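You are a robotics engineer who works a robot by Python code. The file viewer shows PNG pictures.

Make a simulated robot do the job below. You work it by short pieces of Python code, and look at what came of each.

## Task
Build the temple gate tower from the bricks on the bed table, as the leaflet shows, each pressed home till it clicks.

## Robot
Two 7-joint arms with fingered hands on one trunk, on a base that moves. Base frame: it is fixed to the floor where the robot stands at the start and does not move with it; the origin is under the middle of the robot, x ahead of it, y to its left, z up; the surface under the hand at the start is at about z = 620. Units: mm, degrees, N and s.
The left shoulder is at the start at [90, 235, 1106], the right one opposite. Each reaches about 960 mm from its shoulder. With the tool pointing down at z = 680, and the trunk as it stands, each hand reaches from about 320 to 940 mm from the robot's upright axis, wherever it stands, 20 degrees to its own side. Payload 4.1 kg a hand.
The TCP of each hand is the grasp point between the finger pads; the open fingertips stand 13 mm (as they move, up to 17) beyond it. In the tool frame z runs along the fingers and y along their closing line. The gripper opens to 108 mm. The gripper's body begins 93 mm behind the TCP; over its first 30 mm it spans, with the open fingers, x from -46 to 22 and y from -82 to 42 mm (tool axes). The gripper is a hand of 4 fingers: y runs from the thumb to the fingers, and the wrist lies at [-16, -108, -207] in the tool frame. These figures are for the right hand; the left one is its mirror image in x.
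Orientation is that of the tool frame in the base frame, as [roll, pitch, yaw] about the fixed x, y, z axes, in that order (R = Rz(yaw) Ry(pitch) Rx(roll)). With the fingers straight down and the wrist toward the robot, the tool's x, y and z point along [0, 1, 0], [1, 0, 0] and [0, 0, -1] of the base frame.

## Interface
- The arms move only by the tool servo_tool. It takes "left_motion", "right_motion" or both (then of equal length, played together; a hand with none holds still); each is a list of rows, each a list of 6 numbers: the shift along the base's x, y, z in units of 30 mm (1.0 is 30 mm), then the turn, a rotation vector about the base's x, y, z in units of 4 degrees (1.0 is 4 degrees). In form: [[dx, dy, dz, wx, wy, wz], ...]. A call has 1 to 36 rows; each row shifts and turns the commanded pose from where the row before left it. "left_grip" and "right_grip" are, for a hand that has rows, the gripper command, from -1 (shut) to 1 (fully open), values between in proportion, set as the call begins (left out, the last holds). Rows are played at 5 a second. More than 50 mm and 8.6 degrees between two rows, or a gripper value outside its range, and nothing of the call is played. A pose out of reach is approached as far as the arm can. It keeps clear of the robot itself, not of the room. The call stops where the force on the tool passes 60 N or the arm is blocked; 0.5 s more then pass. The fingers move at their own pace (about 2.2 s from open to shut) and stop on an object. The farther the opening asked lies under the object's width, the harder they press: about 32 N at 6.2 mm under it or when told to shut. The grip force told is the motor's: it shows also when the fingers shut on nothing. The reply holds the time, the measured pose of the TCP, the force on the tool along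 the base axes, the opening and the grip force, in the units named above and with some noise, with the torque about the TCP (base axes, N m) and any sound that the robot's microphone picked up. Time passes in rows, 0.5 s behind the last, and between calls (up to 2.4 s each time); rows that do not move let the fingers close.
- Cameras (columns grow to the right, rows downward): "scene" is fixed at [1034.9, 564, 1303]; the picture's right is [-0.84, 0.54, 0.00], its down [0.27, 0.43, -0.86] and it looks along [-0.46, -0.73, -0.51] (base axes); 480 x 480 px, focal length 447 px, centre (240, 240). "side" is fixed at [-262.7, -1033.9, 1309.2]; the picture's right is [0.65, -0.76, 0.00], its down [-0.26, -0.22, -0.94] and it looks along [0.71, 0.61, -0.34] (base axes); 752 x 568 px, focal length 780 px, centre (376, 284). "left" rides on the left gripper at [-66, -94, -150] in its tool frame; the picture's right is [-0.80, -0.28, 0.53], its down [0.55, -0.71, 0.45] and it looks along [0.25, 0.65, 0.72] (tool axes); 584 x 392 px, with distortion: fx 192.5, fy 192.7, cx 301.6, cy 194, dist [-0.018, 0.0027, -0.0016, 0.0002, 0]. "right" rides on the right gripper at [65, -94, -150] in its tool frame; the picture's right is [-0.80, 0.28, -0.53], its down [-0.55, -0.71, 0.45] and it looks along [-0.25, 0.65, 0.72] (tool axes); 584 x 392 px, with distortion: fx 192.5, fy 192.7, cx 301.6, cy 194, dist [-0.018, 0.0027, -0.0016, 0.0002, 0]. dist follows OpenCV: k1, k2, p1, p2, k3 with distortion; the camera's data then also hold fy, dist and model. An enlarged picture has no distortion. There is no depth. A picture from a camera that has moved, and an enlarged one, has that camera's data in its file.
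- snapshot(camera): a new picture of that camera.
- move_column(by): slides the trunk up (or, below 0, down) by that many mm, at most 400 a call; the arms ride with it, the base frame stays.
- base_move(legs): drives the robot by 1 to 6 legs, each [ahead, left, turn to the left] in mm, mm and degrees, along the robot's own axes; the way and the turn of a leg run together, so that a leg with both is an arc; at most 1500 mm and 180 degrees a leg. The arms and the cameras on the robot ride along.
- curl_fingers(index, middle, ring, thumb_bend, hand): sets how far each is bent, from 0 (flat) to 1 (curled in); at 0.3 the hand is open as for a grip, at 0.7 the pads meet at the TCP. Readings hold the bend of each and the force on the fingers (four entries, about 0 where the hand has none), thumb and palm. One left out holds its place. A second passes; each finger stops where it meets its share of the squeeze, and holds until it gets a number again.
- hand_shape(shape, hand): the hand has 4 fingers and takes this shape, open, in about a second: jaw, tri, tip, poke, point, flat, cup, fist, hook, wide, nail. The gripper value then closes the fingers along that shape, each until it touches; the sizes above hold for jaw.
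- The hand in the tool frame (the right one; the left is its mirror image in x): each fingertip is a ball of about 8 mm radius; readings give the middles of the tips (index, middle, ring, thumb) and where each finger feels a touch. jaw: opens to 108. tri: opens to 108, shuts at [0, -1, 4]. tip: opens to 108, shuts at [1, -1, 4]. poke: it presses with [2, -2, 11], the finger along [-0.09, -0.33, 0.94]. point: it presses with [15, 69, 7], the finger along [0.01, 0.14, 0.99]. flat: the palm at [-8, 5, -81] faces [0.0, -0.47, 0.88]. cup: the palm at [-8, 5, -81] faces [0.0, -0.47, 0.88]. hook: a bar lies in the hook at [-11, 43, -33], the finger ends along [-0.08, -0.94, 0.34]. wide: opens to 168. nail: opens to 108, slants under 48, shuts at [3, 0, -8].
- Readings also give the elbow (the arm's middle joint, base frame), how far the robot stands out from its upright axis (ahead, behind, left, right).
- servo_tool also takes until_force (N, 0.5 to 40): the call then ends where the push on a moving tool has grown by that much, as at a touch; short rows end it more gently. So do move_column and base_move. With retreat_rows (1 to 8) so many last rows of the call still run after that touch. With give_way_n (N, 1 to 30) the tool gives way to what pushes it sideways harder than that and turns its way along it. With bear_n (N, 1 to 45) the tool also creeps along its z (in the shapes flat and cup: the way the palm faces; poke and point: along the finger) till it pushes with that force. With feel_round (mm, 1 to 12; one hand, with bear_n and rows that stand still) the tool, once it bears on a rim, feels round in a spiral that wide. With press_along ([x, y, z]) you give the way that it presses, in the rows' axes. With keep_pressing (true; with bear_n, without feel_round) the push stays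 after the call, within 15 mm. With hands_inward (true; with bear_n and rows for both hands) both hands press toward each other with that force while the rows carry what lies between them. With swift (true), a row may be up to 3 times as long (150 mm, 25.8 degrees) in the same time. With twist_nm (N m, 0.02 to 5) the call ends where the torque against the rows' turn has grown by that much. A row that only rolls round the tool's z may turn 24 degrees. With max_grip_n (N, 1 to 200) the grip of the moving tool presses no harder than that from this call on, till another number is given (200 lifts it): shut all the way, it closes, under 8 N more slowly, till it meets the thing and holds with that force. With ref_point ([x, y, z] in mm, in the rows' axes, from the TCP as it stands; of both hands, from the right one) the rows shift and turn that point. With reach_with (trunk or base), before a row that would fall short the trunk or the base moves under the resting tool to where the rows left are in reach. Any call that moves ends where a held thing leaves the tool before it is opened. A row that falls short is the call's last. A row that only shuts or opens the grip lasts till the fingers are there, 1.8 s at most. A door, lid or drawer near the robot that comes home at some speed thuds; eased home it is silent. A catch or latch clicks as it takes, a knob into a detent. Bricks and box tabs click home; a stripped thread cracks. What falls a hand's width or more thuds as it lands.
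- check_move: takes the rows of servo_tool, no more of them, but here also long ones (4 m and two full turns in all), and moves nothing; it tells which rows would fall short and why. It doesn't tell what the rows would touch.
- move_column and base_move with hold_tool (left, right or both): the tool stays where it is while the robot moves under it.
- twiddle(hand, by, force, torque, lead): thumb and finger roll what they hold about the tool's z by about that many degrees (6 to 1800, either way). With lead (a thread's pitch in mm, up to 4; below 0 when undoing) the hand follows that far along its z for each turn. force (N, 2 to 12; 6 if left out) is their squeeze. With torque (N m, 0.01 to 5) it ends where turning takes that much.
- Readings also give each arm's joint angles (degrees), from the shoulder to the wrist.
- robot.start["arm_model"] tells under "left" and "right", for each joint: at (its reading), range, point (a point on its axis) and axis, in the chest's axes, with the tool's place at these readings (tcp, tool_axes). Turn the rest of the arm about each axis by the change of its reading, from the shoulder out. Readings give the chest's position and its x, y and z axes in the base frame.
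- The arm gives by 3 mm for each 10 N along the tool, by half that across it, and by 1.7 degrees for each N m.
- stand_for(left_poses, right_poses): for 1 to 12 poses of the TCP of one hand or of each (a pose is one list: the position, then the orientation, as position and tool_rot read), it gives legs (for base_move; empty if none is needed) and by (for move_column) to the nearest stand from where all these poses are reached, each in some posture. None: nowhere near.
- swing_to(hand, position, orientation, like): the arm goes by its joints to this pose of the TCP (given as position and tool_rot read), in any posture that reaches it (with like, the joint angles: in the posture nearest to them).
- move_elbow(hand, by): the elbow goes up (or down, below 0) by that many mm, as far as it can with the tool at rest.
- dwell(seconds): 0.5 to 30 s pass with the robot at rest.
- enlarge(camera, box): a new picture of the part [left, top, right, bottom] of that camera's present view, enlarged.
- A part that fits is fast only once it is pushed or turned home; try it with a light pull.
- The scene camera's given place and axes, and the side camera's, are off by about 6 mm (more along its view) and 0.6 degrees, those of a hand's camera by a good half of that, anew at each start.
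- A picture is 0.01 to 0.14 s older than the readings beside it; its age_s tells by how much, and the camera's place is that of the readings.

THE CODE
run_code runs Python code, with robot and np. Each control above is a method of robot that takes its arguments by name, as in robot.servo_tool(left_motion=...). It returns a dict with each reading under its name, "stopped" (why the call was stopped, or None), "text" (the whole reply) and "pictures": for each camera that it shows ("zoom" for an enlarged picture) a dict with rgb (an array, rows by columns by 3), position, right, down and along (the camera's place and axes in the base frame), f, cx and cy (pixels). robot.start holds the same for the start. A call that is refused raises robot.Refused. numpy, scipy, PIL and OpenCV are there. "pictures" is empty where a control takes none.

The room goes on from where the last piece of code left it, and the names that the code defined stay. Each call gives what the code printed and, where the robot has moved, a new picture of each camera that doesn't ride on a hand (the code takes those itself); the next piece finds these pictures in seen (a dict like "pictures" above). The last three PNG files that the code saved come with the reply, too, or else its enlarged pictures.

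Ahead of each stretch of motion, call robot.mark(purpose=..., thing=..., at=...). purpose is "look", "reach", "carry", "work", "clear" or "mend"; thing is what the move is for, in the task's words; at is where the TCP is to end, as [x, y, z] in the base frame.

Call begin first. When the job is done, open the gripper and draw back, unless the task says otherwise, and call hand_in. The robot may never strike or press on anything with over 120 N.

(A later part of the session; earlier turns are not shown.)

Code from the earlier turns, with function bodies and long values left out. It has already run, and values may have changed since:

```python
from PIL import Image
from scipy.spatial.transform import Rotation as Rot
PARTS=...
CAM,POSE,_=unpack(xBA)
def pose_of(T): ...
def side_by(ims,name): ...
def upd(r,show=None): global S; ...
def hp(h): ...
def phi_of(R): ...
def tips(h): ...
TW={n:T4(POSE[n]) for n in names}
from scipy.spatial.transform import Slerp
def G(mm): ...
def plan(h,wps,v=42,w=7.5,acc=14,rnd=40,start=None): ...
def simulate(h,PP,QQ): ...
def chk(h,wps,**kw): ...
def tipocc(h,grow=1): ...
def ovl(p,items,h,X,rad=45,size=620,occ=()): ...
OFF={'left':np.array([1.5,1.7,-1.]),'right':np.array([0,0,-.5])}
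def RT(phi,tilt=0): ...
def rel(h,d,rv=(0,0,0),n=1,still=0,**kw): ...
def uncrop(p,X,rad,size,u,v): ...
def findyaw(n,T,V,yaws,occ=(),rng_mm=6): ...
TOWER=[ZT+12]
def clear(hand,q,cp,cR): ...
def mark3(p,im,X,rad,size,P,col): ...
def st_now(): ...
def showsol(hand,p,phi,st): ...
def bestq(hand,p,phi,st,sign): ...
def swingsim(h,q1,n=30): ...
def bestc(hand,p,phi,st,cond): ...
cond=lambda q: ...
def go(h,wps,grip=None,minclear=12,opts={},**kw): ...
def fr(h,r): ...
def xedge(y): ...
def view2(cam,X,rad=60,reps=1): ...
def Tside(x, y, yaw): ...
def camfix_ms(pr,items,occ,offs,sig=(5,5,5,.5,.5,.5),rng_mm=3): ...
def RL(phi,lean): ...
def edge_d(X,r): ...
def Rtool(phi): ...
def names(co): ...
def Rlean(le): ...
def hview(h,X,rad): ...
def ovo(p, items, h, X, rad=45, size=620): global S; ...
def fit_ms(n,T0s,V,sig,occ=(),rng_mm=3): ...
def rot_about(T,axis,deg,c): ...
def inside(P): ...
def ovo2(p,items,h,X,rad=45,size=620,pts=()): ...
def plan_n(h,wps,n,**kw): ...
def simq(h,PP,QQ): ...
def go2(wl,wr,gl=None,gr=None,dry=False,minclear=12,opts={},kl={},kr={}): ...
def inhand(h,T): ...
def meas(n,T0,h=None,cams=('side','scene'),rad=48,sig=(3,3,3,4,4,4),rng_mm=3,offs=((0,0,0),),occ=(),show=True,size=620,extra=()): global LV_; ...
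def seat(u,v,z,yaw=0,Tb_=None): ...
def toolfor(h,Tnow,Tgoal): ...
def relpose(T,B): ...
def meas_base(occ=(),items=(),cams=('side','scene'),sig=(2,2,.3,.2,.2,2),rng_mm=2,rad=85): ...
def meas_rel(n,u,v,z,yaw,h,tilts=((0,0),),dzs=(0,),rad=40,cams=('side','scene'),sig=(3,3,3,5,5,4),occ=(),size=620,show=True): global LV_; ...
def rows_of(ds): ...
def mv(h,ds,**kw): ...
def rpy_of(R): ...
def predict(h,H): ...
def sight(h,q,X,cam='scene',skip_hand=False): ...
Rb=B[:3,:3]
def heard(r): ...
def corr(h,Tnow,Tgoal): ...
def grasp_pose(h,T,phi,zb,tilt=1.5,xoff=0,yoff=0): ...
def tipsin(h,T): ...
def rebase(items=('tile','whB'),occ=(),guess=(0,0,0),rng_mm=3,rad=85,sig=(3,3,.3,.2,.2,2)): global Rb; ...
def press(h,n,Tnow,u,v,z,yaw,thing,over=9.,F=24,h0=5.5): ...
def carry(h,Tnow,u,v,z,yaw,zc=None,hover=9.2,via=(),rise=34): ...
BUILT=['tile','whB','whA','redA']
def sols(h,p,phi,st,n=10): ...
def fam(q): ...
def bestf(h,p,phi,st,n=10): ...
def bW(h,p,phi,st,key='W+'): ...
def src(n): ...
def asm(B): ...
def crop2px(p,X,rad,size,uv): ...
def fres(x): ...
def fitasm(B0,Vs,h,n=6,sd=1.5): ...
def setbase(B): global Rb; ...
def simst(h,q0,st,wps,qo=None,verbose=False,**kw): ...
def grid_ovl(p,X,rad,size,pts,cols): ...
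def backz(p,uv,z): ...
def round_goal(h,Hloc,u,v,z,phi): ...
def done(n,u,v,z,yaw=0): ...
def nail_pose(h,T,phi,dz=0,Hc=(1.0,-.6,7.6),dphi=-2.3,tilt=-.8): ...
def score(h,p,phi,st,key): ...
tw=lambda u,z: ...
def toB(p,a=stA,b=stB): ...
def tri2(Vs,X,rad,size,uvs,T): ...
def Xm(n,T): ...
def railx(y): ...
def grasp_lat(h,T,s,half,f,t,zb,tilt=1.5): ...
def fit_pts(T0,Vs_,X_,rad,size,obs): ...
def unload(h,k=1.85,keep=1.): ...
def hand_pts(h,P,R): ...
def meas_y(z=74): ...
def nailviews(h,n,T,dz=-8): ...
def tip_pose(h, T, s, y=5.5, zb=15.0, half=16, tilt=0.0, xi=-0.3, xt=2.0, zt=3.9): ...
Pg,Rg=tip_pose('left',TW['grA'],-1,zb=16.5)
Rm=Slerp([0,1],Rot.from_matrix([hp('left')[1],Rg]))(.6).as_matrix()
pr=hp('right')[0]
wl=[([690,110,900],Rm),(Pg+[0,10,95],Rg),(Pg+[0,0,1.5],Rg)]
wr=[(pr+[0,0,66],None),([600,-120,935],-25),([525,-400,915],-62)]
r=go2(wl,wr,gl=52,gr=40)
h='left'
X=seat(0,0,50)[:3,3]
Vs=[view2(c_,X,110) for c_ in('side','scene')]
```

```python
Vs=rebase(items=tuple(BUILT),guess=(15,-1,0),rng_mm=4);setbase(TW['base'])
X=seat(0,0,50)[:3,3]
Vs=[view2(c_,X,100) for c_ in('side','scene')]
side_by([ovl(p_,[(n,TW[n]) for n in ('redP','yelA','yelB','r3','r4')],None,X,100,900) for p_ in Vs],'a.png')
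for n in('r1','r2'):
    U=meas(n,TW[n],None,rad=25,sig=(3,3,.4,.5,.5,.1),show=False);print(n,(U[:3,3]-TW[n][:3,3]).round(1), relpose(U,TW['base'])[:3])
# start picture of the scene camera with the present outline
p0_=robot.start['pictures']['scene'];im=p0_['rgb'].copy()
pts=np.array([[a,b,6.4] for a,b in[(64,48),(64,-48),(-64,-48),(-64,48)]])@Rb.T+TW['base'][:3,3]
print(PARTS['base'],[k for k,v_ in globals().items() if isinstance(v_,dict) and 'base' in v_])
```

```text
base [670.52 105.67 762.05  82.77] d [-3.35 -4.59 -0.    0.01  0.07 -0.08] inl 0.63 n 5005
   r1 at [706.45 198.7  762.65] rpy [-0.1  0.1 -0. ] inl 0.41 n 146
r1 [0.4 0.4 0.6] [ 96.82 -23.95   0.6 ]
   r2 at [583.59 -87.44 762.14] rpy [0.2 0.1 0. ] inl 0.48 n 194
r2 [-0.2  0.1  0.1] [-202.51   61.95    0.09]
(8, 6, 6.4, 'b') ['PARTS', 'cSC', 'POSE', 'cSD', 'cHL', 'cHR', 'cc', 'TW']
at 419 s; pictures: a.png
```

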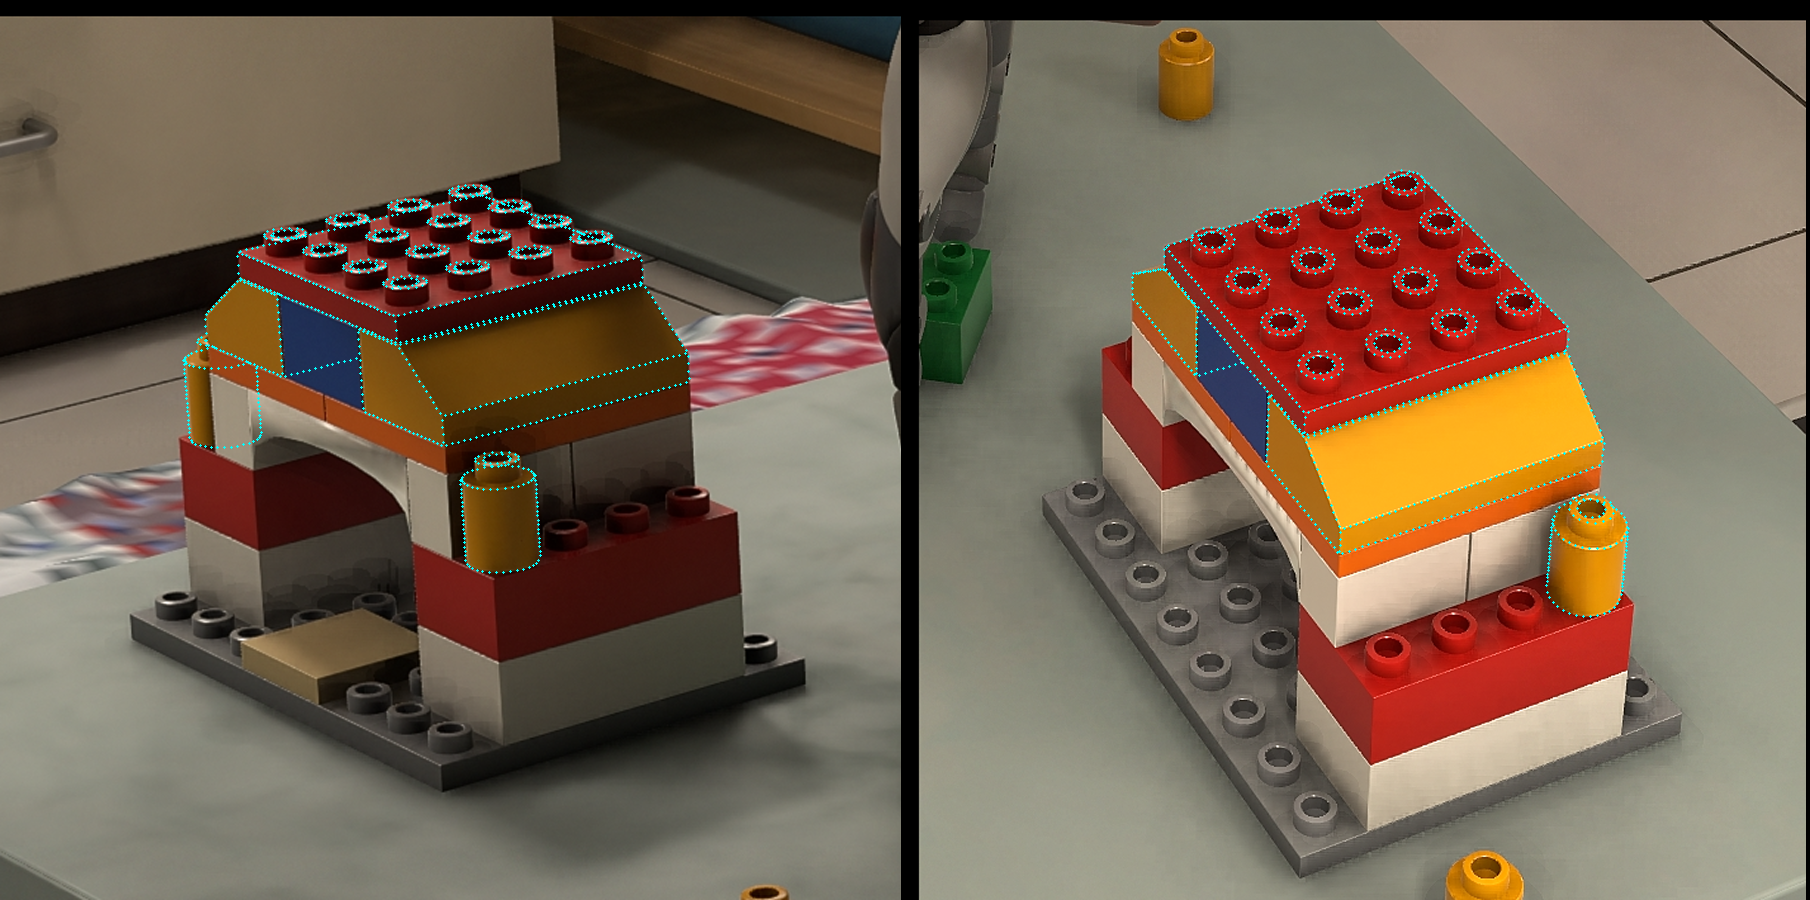

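```python
print('first pose',POSE['base'],'now',pose_of(TW['base']))
h='left';T=TW['grA'];tp=tips(h)+OFF[h]
ims=[];VV={}
for i in (3,0):
    Xi=tp[i]+[0,0,-3];Vi=[view2(c_,Xi,22) for c_ in('side','scene')];VV[i]=(Vi,Xi)
    ims+= [(255*(ovo(p_,[('grA',T)],h,Xi,20,480)/255.)**.7).astype(np.uint8) for p_ in Vi]
side_by(ims,'a.png')
```

```text
first pose [660.53 113.83 762.02  84.91] now [670.52 105.67 762.05  82.77]
at 419 s; pictures: a.png
```

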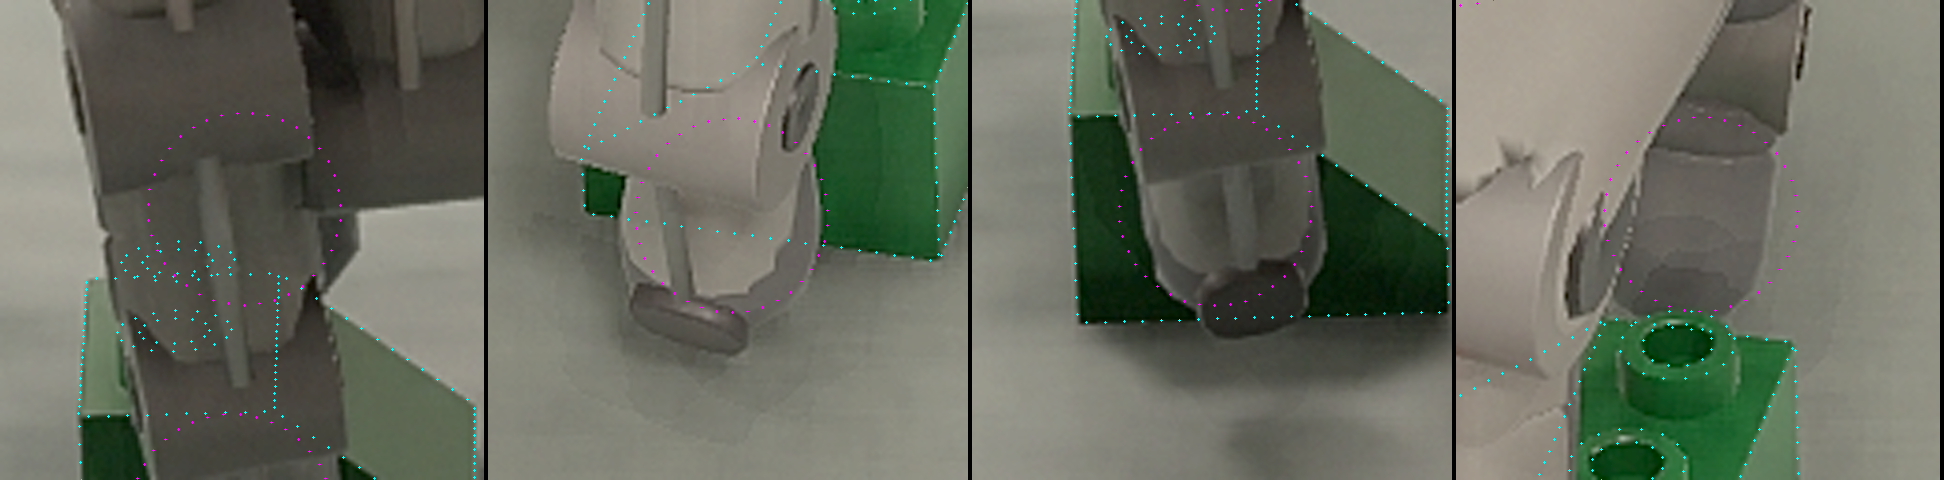

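```python
b=tri2(VV[0][0],VV[0][1],20,480,[((264,222),(232,234))],T)
d=T[:3,:3]@np.array([0,3.0,-.4])
r=mv(h,[tuple(d)]+[(0,0,0)]*5,left_grip=-1,max_grip_n=20);fr(h,r)
U=meas('grA',TW['grA'],h,cams=('side','scene','left'),rad=36,sig=(3,3,2,3,3,4))
```

```text
[-32.8   1.9  15.4] res 0.41
t 421.2 left p [694.0, -34.2, 783.0] rot [180.0, 0.2, -42.3] F [-0.4, 0.8, 0.0] gap 22.6 gf 20.4 | stop: None | left joints allow a turn about the tool's z of: [120.0, -190.0]
   tips [[0.2, 17.7, 4.3], [9.4, -3.0, -63.3], [26.8, -6.1, -69.6], [1.4, -22.9, 2.3]] ff [19.0, 0.1, 0.1, 0.0, 19.0, 0.1] touch [[0.3, 14.2, 3.4], None, None, [0.8, -17.5, 3.5]] M [0.04, 0.01, -0.05] bend [0.62, 1.0, 1.0, 0.58]
   grA at [703.22 -35.51 763.03] rpy [-0.5 -0.6 45.2] inl 0.91 n 200
   tips in part [[-21.0, 6.1, 15.3], [0.8, -3.0, 82.6], [19.6, 6.7, 16.9]]
at 421 s; pictures: scene, side, a.png
```

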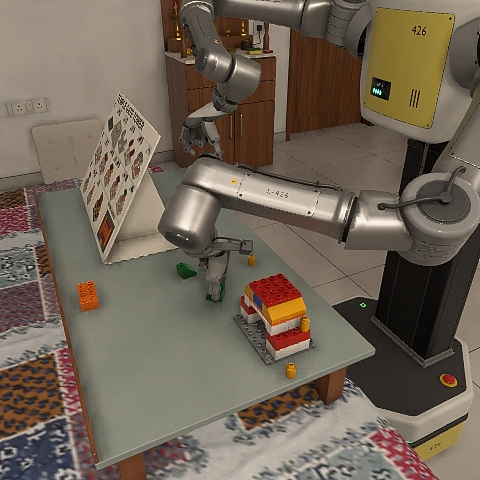

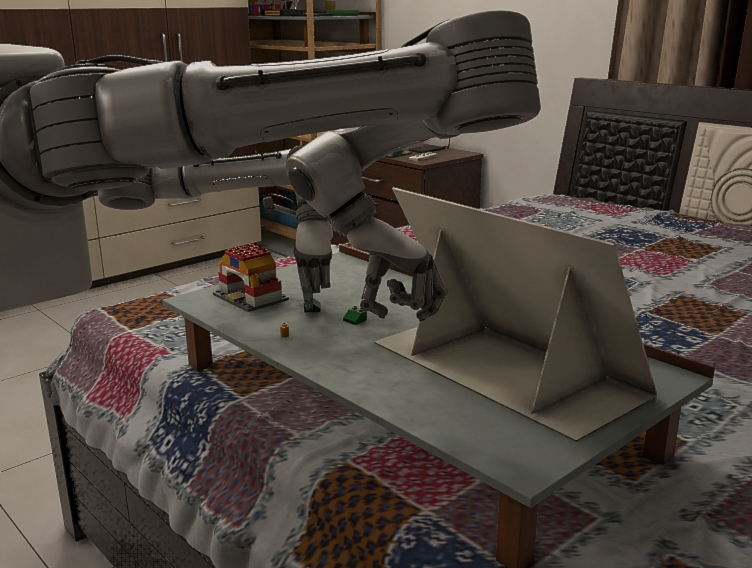

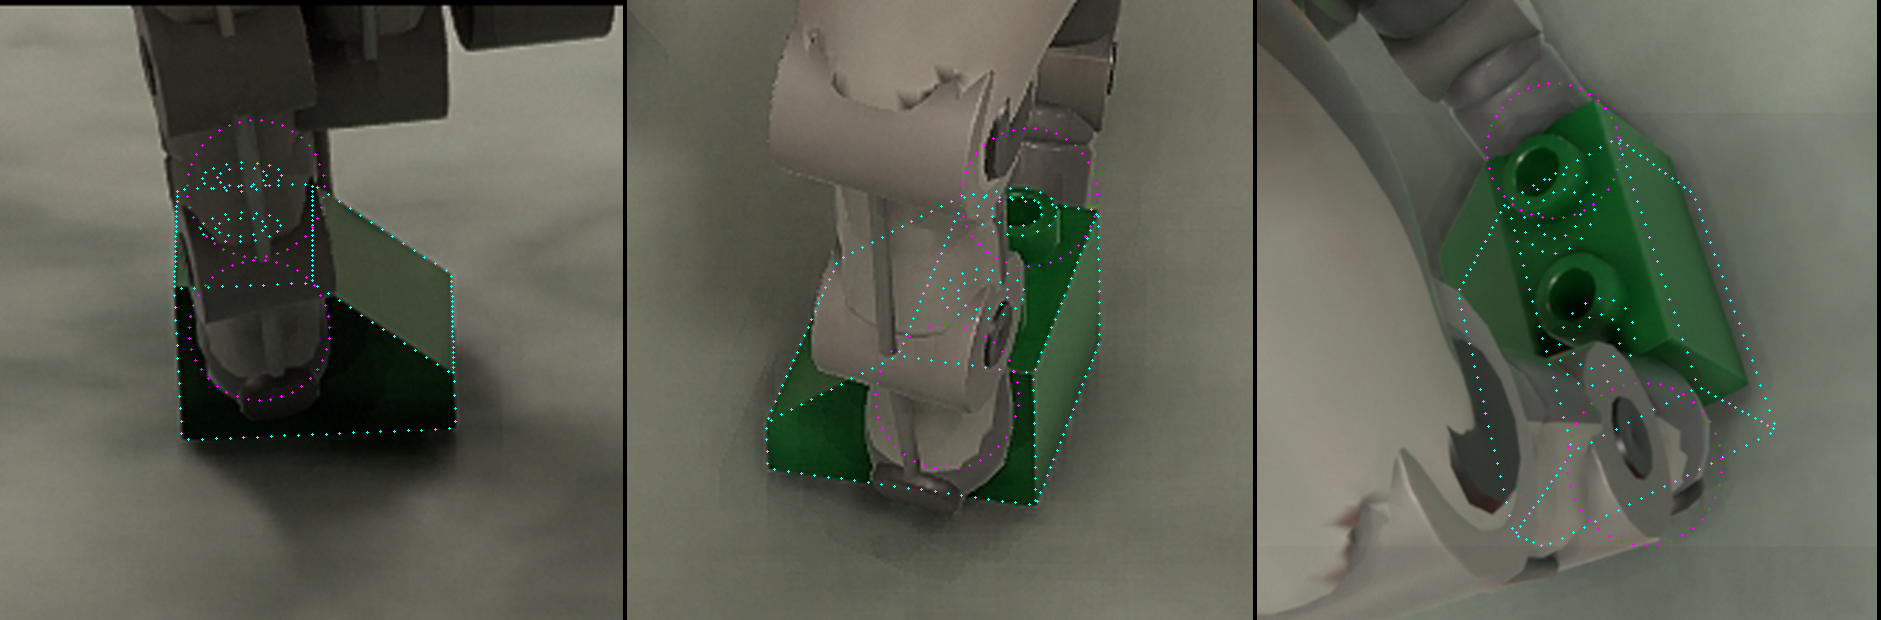

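```python
def toolT(h):
    p,R=hp(h);M=np.eye(4);M[:3,:3]=R;M[:3,3]=p+OFF[h];return M
def path_rel(h,U,PP,QQ):
    H=np.linalg.inv(toolT(h))@U;o=[]
    for p,R in zip(PP,QQ):
        M=np.eye(4);M[:3,:3]=R;M[:3,3]=p+OFF[h];o.append(relpose(M@H,TW['base'])[[0,1,2,5]])
    return np.array(o).round()
Pg,Rg=toolfor(h,U,seat(16,0,96+9.2,90));p0,R0=hp(h)
sl=Slerp([0,1],Rot.from_matrix([R0,Rg]))
wps=[(p0+[0,0,35],sl(.08).as_matrix()),(np.r_[p0[:2]*.8+Pg[:2]*.2,Pg[2]+22],sl(.5).as_matrix()),(Pg+[0,0,18],Rg),(Pg,Rg)]
rows,PP,QQ=plan(h,wps,v=36,w=7.5,acc=10);print(len(rows),simulate(h,PP,QQ),phi_of(Rg));print(path_rel(h,U,PP,QQ).tolist())
print(robot.check_move(left_motion=rows.tolist())['text'][:100])
```

```text
21 {'clear': 63, 'margin': 13, 'ok': True, 'other': 256, 'q': array([ 27.,  50., -35., 130.,  28., -90.,  60.])} -4.6889361858970595
[[-136.0, -50.0, 1.0, -38.0], [-136.0, -50.0, 7.0, -36.0], [-135.0, -50.0, 19.0, -32.0], [-134.0, -50.0, 36.0, -27.0], [-129.0, -49.0, 50.0, -19.0], [-124.0, -48.0, 63.0, -12.0], [-119.0, -46.0, 75.0, -4.0], [-114.0, -45.0, 88.0, 3.0], [-110.0, -43.0, 100.0, 10.0], [-105.0, -42.0, 113.0, 18.0], [-98.0, -39.0, 123.0, 25.0], [-88.0, -36.0, 127.0, 32.0], [-74.0, -31.0, 126.0, 40.0], [-61.0, -27.0, 126.0, 47.0], [-47.0, -22.0, 125.0, 54.0], [-34.0, -18.0, 125.0, 62.0], [-21.0, -13.0, 125.0, 69.0], [-8.0, -8.0, 124.0, 77.0], [5.0, -4.0, 124.0, 84.0], [14.0, -1.0, 122.0, 89.0], [16.0, -0.0, 111.0, 90.0], [16.0, -0.0, 105.0, 90.0]]
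every row is in reach
left fingertips at the last pose, as now bent (base frame): [[691.0, 111.0, 88
at 421 s; pictures: scene, side
```

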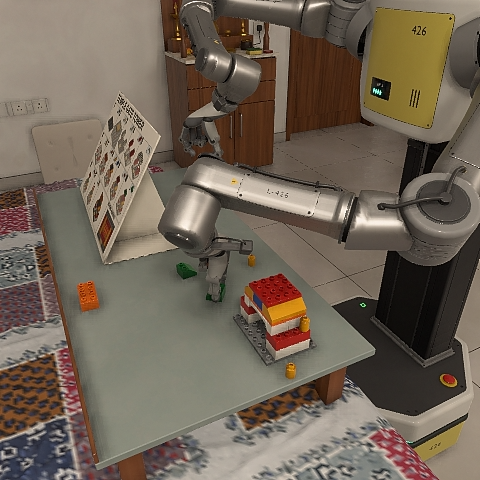

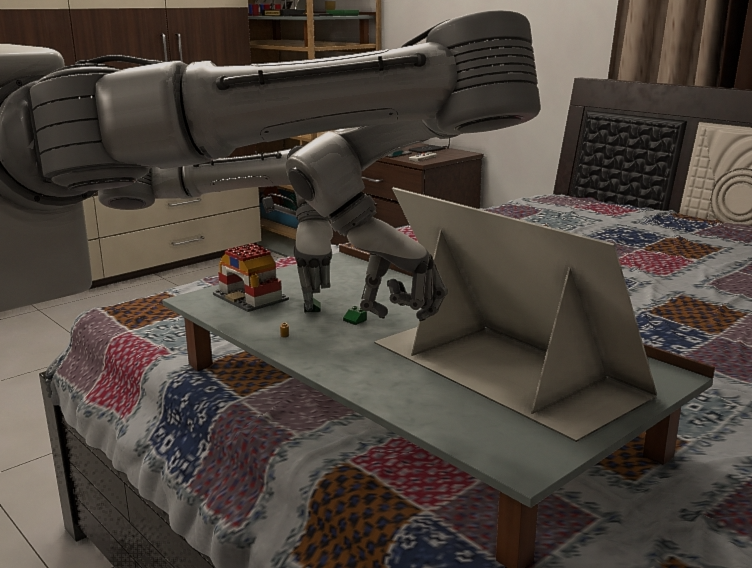

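```python
robot.mark(purpose='carry',thing='green slope brick',at=[float(a) for a in Pg])
r=go(h,wps,v=36,w=7.5,acc=10);fr(h,r)
U=meas_rel('grA',16,0,105.2,90,h,tilts=((0,0),(0,8),(0,-8)),dzs=(0,-2.5),rad=40,cams=('side','scene','left'));tipsin(h,U)
```

```text
t 426.6 left p [674.3, 113.1, 887.9] rot [179.6, 0.5, 84.9] F [0.6, -0.8, -0.4] gap 23.2 gf 20.0 | stop: None | left joints allow a turn about the tool's z of: [240.0, -90.0]
   err [-0.97 -0.28 -0.58] q [27.2, 51.8, -34.6, 130.8, 29.2, -89.8, 60.3] clear 150 sim 63
   tips [[-1.7, 18.2, 4.1], [9.6, -3.3, -63.8], [26.8, -3.9, -71.1], [1.4, -22.9, 2.3]] ff [18.6, 0.0, 0.1, 0.0, 18.8, 0.0] touch [[-2.2, 14.1, 3.9], None, None, [1.1, -17.6, 2.8]] M [-0.01, 0.02, 0.04] bend [0.62, 1.0, 1.0, 0.58]
   grA off seat (u,v,z,rx,ry,rz) [-0.09 -3.07  0.07  0.41  0.48 -3.02] inl 0.67 n 279
   tips in part [[-19.7, 6.7, 16.1], [3.7, -2.6, 83.7], [21.5, 7.3, 17.3]]
at 427 s; pictures: scene, side, a.png
```

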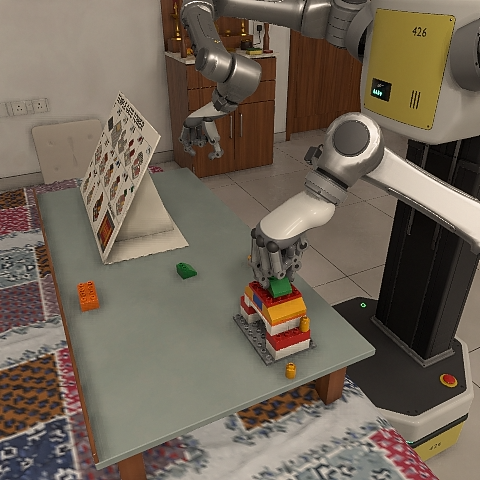

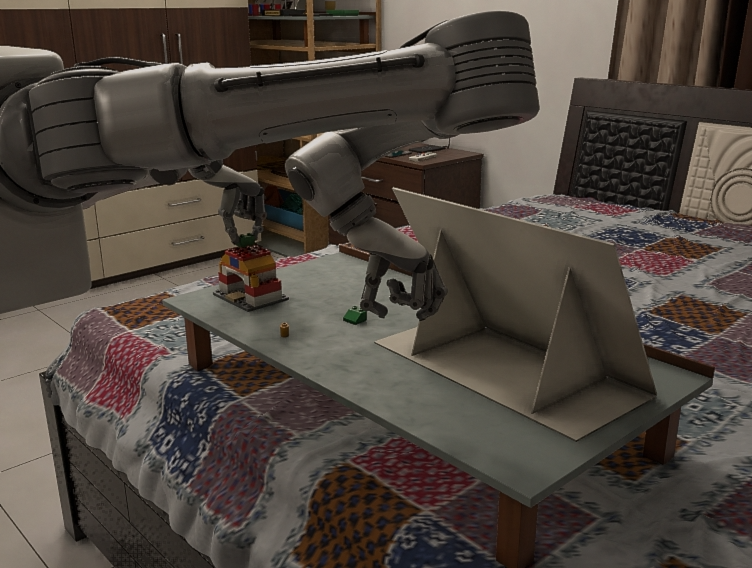

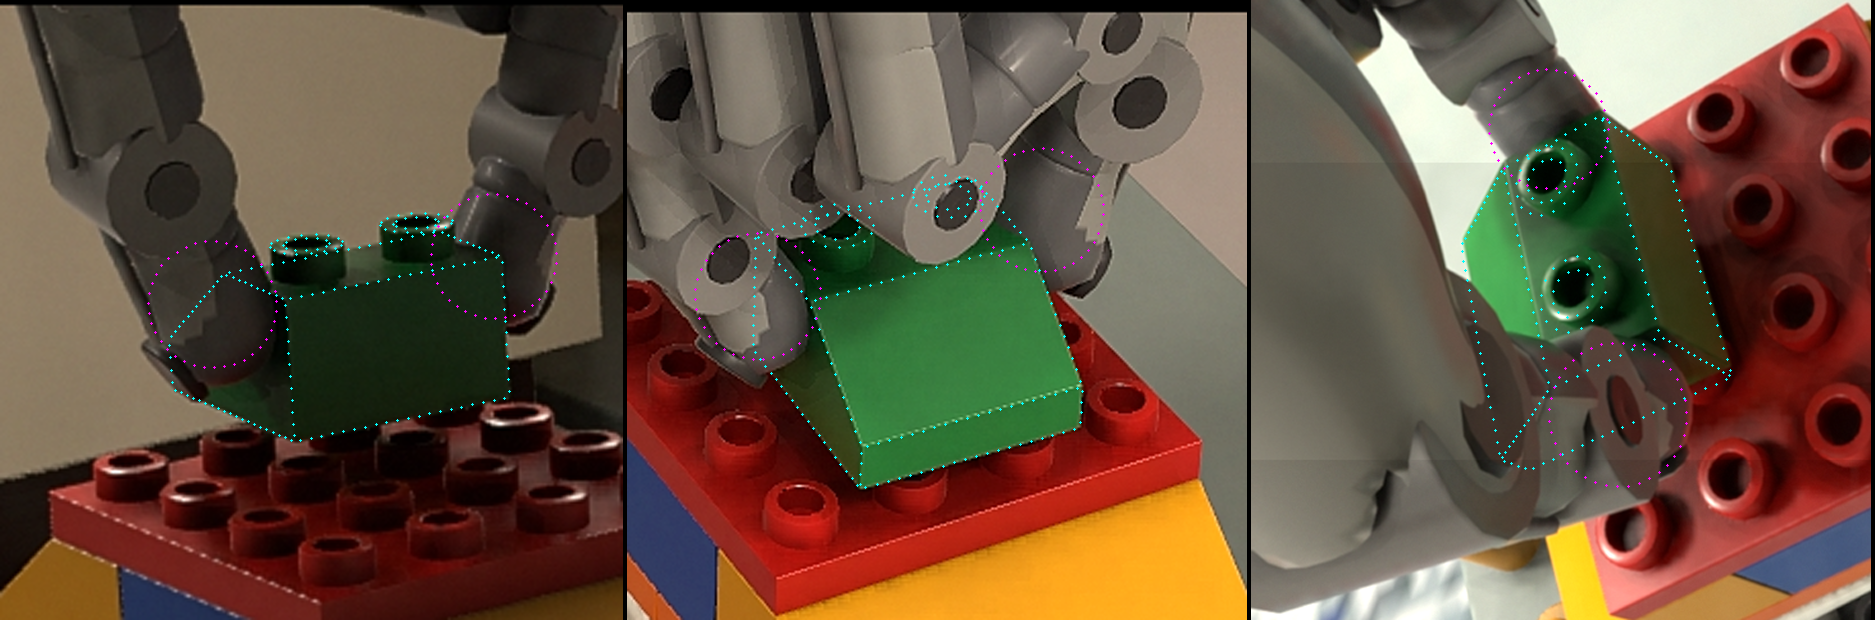

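```python
c_=corr(h,U,seat(16,0,96+6.5,90));print(c_)
robot.mark(purpose='carry',thing='green slope brick',at=[float(a) for a in hp(h)[0]+c_[:3]])
r=mv(h,[c_,(0,0,0),(0,0,0)],left_grip=-1,max_grip_n=30);fr(h,r)
U=meas_rel('grA',16,0,102.5,90,h,tilts=((0,0),),dzs=(0,-1.5),rad=40,cams=('side','scene','left'));tipsin(h,U)
```

```text
[-2.85  0.35 -2.81  0.41 -0.48  3.02]
t 427.7 left p [669.1, 113.3, 884.3] rot [179.1, 0.2, 88.1] F [0.2, -0.1, 0.3] gap 22.3 gf 30.8 | stop: None | left joints allow a turn about the tool's z of: [250.0, -30.0]
   tips [[0.5, 18.3, 3.7], [9.6, -3.3, -63.8], [26.8, -3.9, -71.1], [1.4, -22.9, 2.3]] ff [28.1, 0.0, 0.0, 0.1, 28.2, 0.1] touch [[0.0, 14.5, 3.6], None, None, [1.1, -18.0, 2.9]] M [0.02, -0.03, -0.03] bend [0.62, 1.0, 1.0, 0.58]
   grA off seat (u,v,z,rx,ry,rz) [-0.18  0.33  0.59 -0.21 -0.49  2.68] inl 0.66 n 249
   tips in part [[-17.4, 5.4, 15.1], [5.4, -3.4, 82.3], [23.8, 6.4, 16.0]]
at 428 s; pictures: scene, side, a.png
```

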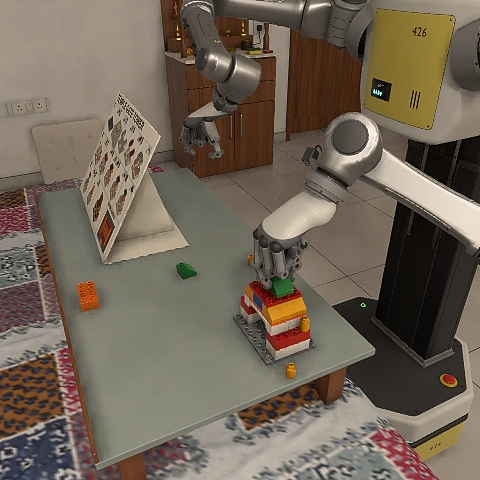

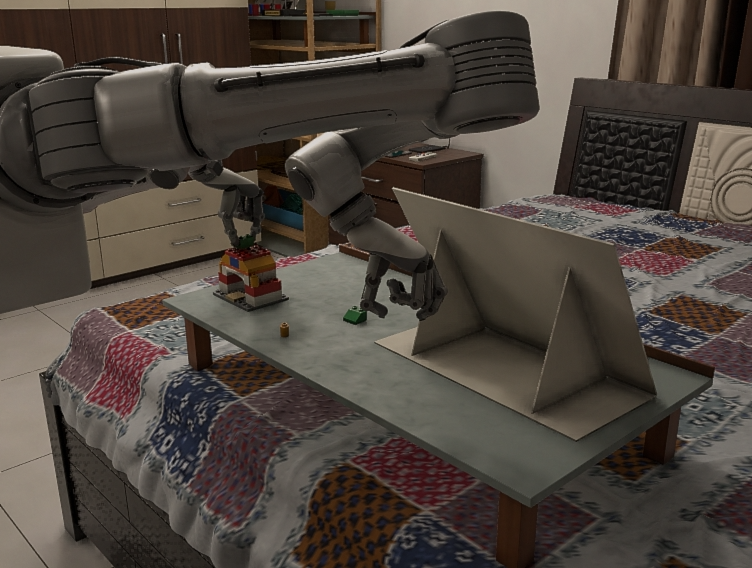

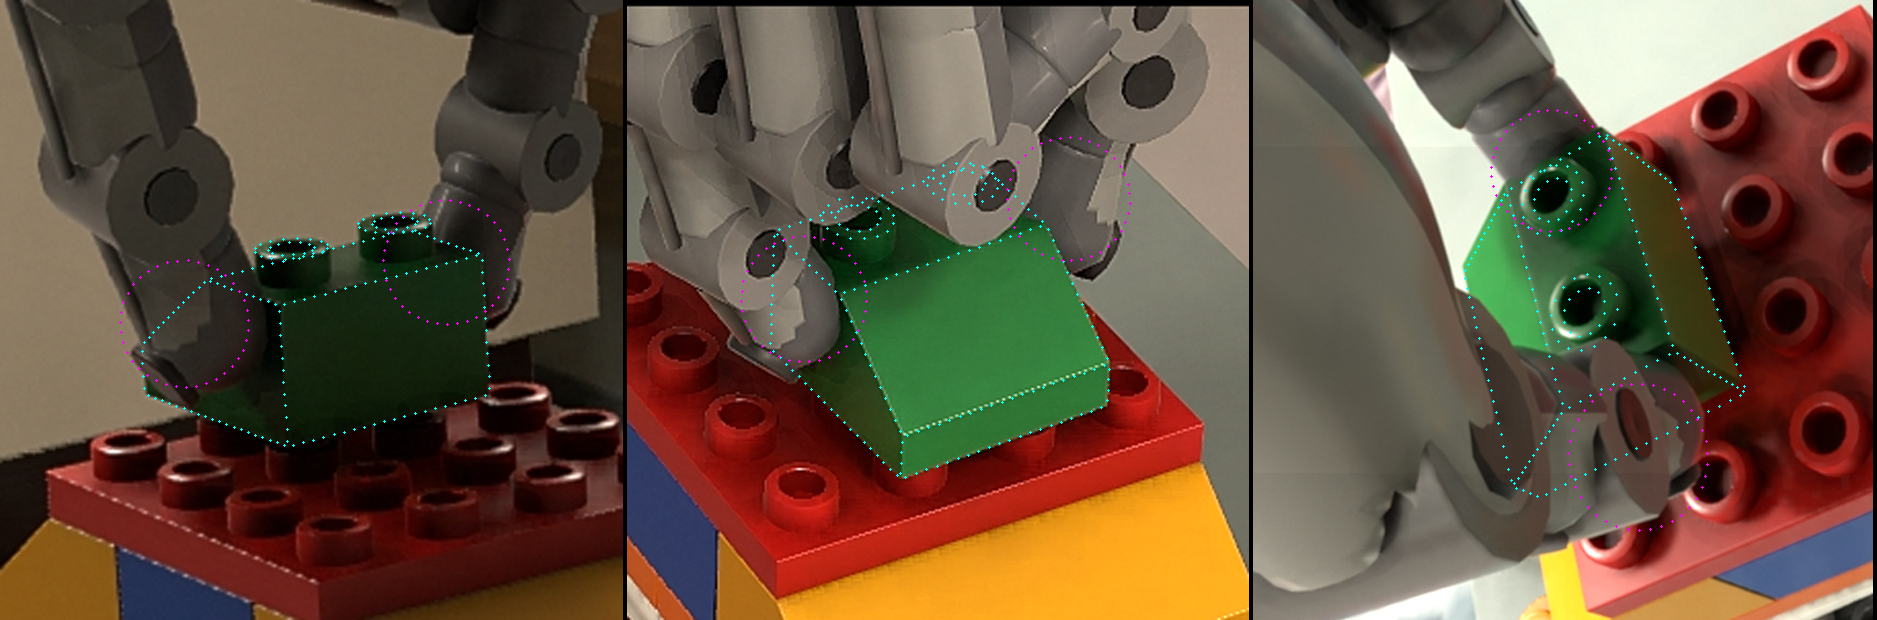

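```python
r=press(h,'grA',U,16,0,96,90,'green slope brick',over=11,F=28,h0=5.5)
U=meas_rel('grA',16,0,96,90,h,tilts=((0,0),(0,-4),(0,4)),dzs=(0,2,3.5),rad=40,cams=('side','scene','left'));tipsin(h,U)
```

```text
t 429.2 left p [669.9, 113.6, 876.6] rot [179.2, 0.5, 85.4] F [-2.0, 2.9, 21.6] gap 22.9 gf 30.2 | stop: None | left joints allow a turn about the tool's z of: [250.0, -40.0] heard: click
   tips [[0.5, 18.3, 3.7], [9.6, -3.3, -63.8], [26.8, -3.9, -71.1], [1.4, -22.9, 2.3]] ff [30.5, 0.0, 0.0, 0.0, 34.0, 0.0] touch [[-0.2, 13.9, 4.3], None, None, [1.1, -18.3, 3.1]] M [0.05, 0.12, 0.0] bend [0.62, 1.0, 1.0, 0.58]
   ['heard: click']
   grA off seat (u,v,z,rx,ry,rz) [ 0.55  0.02  0.12 -0.   -0.52  0.17] inl 0.65 n 248
   tips in part [[-18.1, 5.9, 14.4], [4.8, -3.4, 81.5], [23.1, 6.7, 15.3]]
at 429 s; pictures: scene, side, a.png
```

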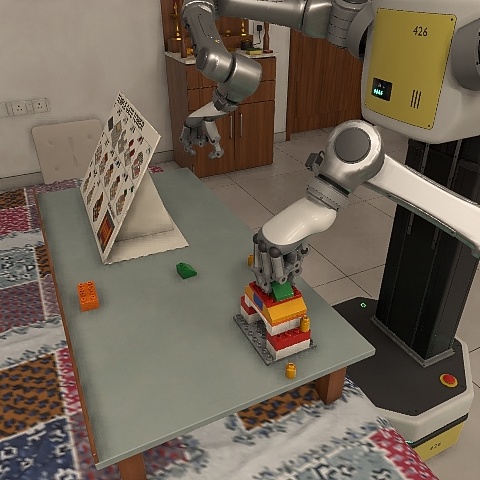

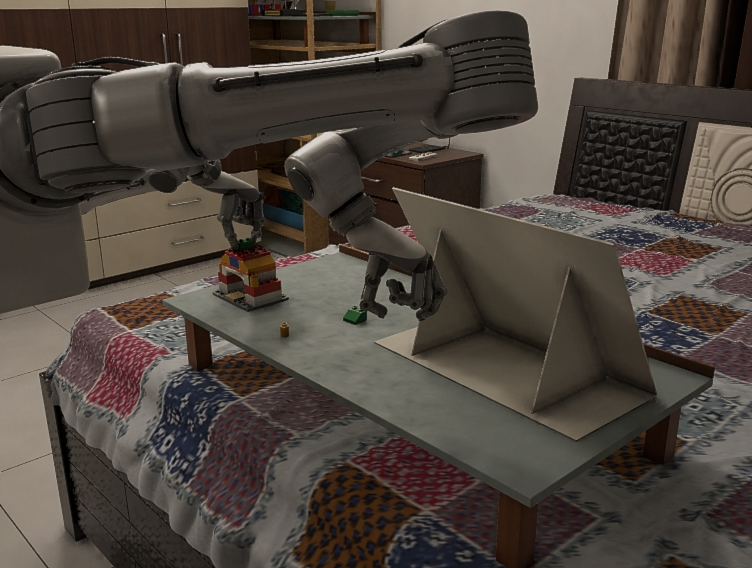

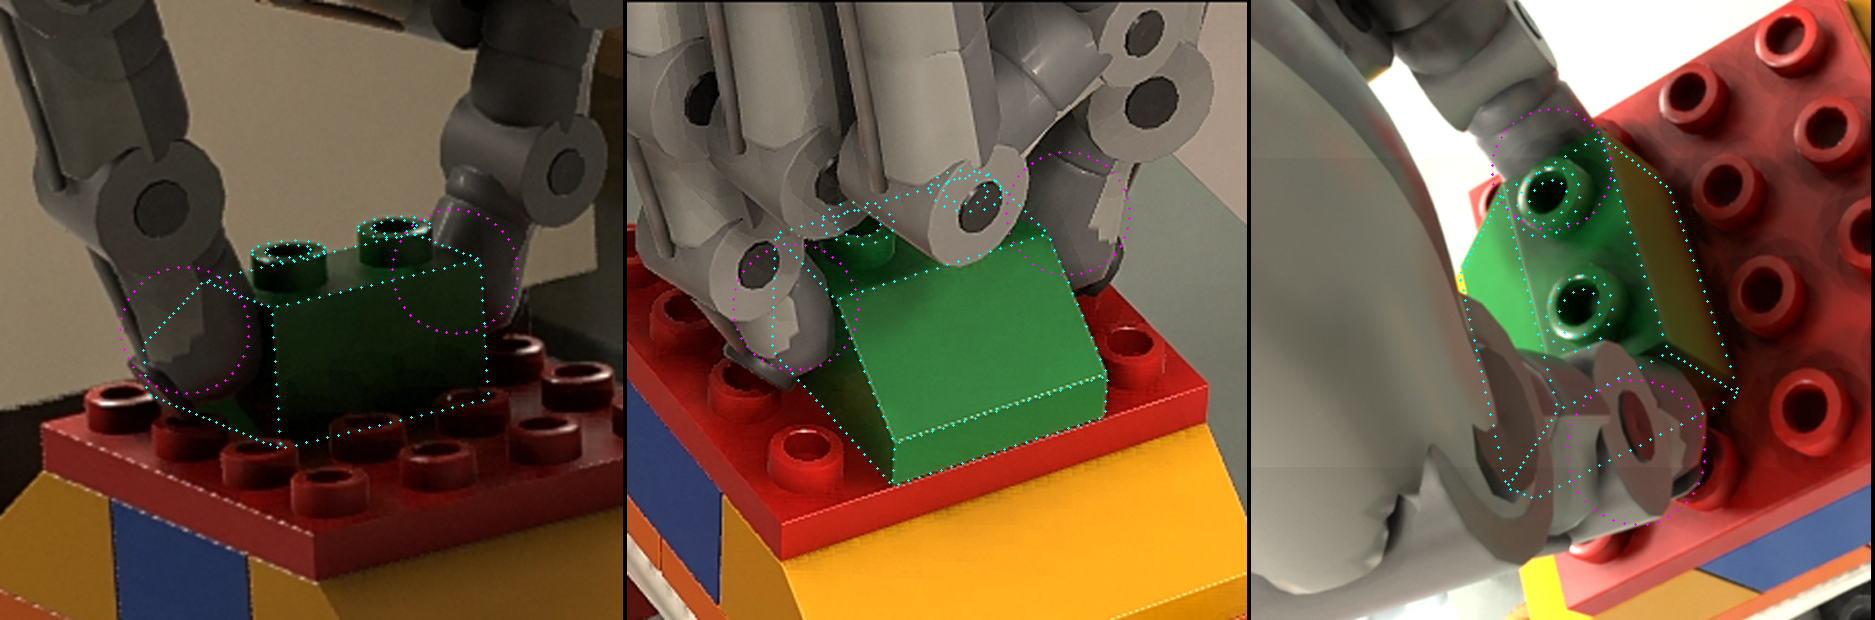

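```python
done('grA',16,0,96,90)
h='left'
robot.mark(purpose='clear',thing='green slope brick',at=[float(a) for a in hp(h)[0]+[0,0,40]])
unload(h,keep=0.5)
r=mv(h,[(0,0,0),(0,0,0),(0,0,1.5),(0,0,4)],left_grip=G(52),max_grip_n=200);fr(h,r)
Pg,Rg=tip_pose('left',TW['grB'],1,y=5.0,zb=16.8,xi=0.2,xt=1.5,zt=3.5);print(Pg,phi_of(Rg))
p0,R0=hp(h);sl=Slerp([0,1],Rot.from_matrix([R0,Rg]))
wps=[(p0+[0,0,38],None),(np.r_[p0[:2]*.5+Pg[:2]*.5,p0[2]+30],sl(.5).as_matrix()),(Pg+[0,0,55],Rg),(Pg,Rg)]
rows,PP,QQ=plan(h,wps);print(len(rows),simulate(h,PP,QQ));print(((PP+OFF[h]-TW['base'][:3,3])@Rb).round().tolist())
```

```text
t 430.1 left p [670.6, 112.1, 878.3] rot [179.4, 0.4, 85.6] F [0.5, 0.2, -1.0] gap 22.5 gf 30.6 | stop: None | left joints allow a turn about the tool's z of: [250.0, -90.0]
t 432.6 left p [669.4, 113.1, 883.9] rot [179.4, 0.4, 85.6] F [-0.7, 0.2, -1.2] gap 52.7 gf 0.0 | stop: None | left joints allow a turn about the tool's z of: [250.0, -90.0]
   tips [[0.2, 33.0, 3.7], [9.4, -3.4, -51.7], [26.8, -7.0, -60.3], [3.0, -34.2, 3.0]] ff [0.0, 0.0, 0.0, 0.0, 0.0, 0.0] touch None M [-0.06, 0.0, 0.02] bend [0.51, 0.93, 0.95, 0.5]
[ 717.19 -136.3   782.9 ] -89.55767946929386
17 {'clear': 64, 'margin': 12, 'ok': True, 'other': 202, 'q': array([ 52.,  30., -53.,  88.,  75., -63., -29.])}
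[[9.0, 1.0, 121.0], [9.0, 1.0, 132.0], [7.0, 0.0, 152.0], [-8.0, -5.0, 158.0], [-28.0, -11.0, 157.0], [-48.0, -18.0, 155.0], [-68.0, -24.0, 154.0], [-88.0, -31.0, 153.0], [-108.0, -38.0, 150.0], [-128.0, -44.0, 141.0], [-148.0, -51.0, 128.0], [-168.0, -57.0, 116.0], [-188.0, -64.0, 103.0], [-208.0, -70.0, 91.0], [-227.0, -76.0, 76.0], [-233.0, -78.0, 49.0], [-233.0, -78.0, 28.0], [-233.0, -78.0, 20.0]]
at 433 s; pictures: scene, side
```

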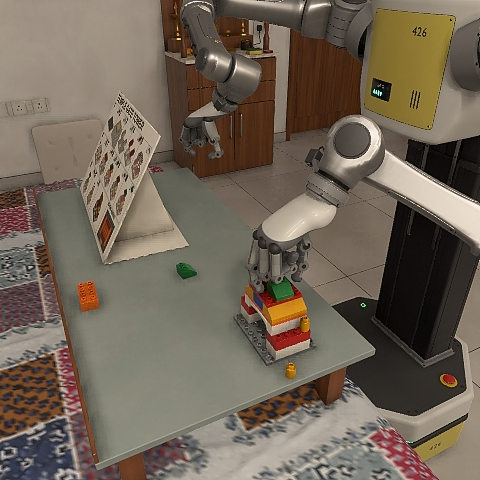

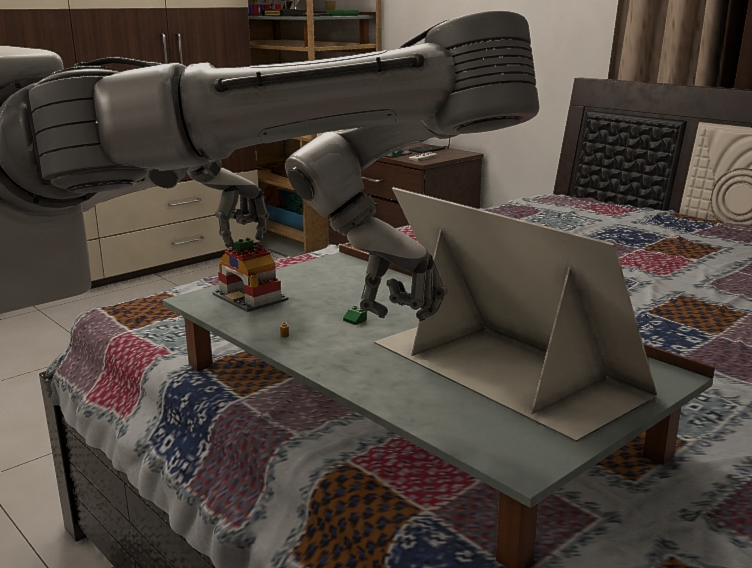

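```python
robot.mark(purpose='reach',thing='green slope brick',at=[float(a) for a in Pg])
r=go(h,wps);fr(h,r)
T=TW['grB'];tipsin(h,T)
def tipviews(h,n,T,dz=-3):
    tp=tips(h)+OFF[h];ims=[];VV={}
    for i in (3,0):
        Xi=tp[i]+[0,0,dz];Vi=[view2(c_,Xi,22) for c_ in('side','scene')];VV[i]=(Vi,Xi)
        ims+= [(255*(ovo(p_,[(n,T)],h,Xi,20,480)/255.)**.7).astype(np.uint8) for p_ in Vi]
    side_by(ims,'b.png');return VV
U=meas('grB',T,h,cams=('side','scene','left'),rad=42,sig=(3,3,.4,.5,.5,4));VV=tipviews(h,'grB',T)
```

```text
t 437.1 left p [718.7, -134.5, 782.6] rot [179.9, 0.2, 0.2] F [0.2, -0.1, -0.6] gap 52.7 gf 0.0 | stop: None | left joints allow a turn about the tool's z of: [80.0, -150.0]
   err [-1.51 -1.8   0.3 ] q [51.2, 30.0, -52.0, 89.0, 75.4, -63.4, -28.6] clear 72 sim 64
   tips [[0.2, 33.0, 3.7], [9.4, -3.4, -51.7], [26.8, -7.0, -60.3], [3.0, -34.2, 3.0]] ff [0.0, 0.0, 0.0, 0.0, 0.1, 0.0] touch None M [-0.02, -0.03, 0.01] bend [0.51, 0.93, 0.95, 0.5]
   tips in part [[31.2, 6.7, 16.3], [-5.4, 15.2, 71.7], [-36.0, 7.8, 17.0]]
   grB at [ 714.64 -134.93  761.96] rpy [  0.1  -0.1 -91.4] inl 0.72 n 324
   tips in part [[31.2, 6.7, 16.3], [-5.4, 15.2, 71.7], [-36.1, 7.7, 17.0]]
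at 437 s; pictures: scene, side, a.png, b.png
```

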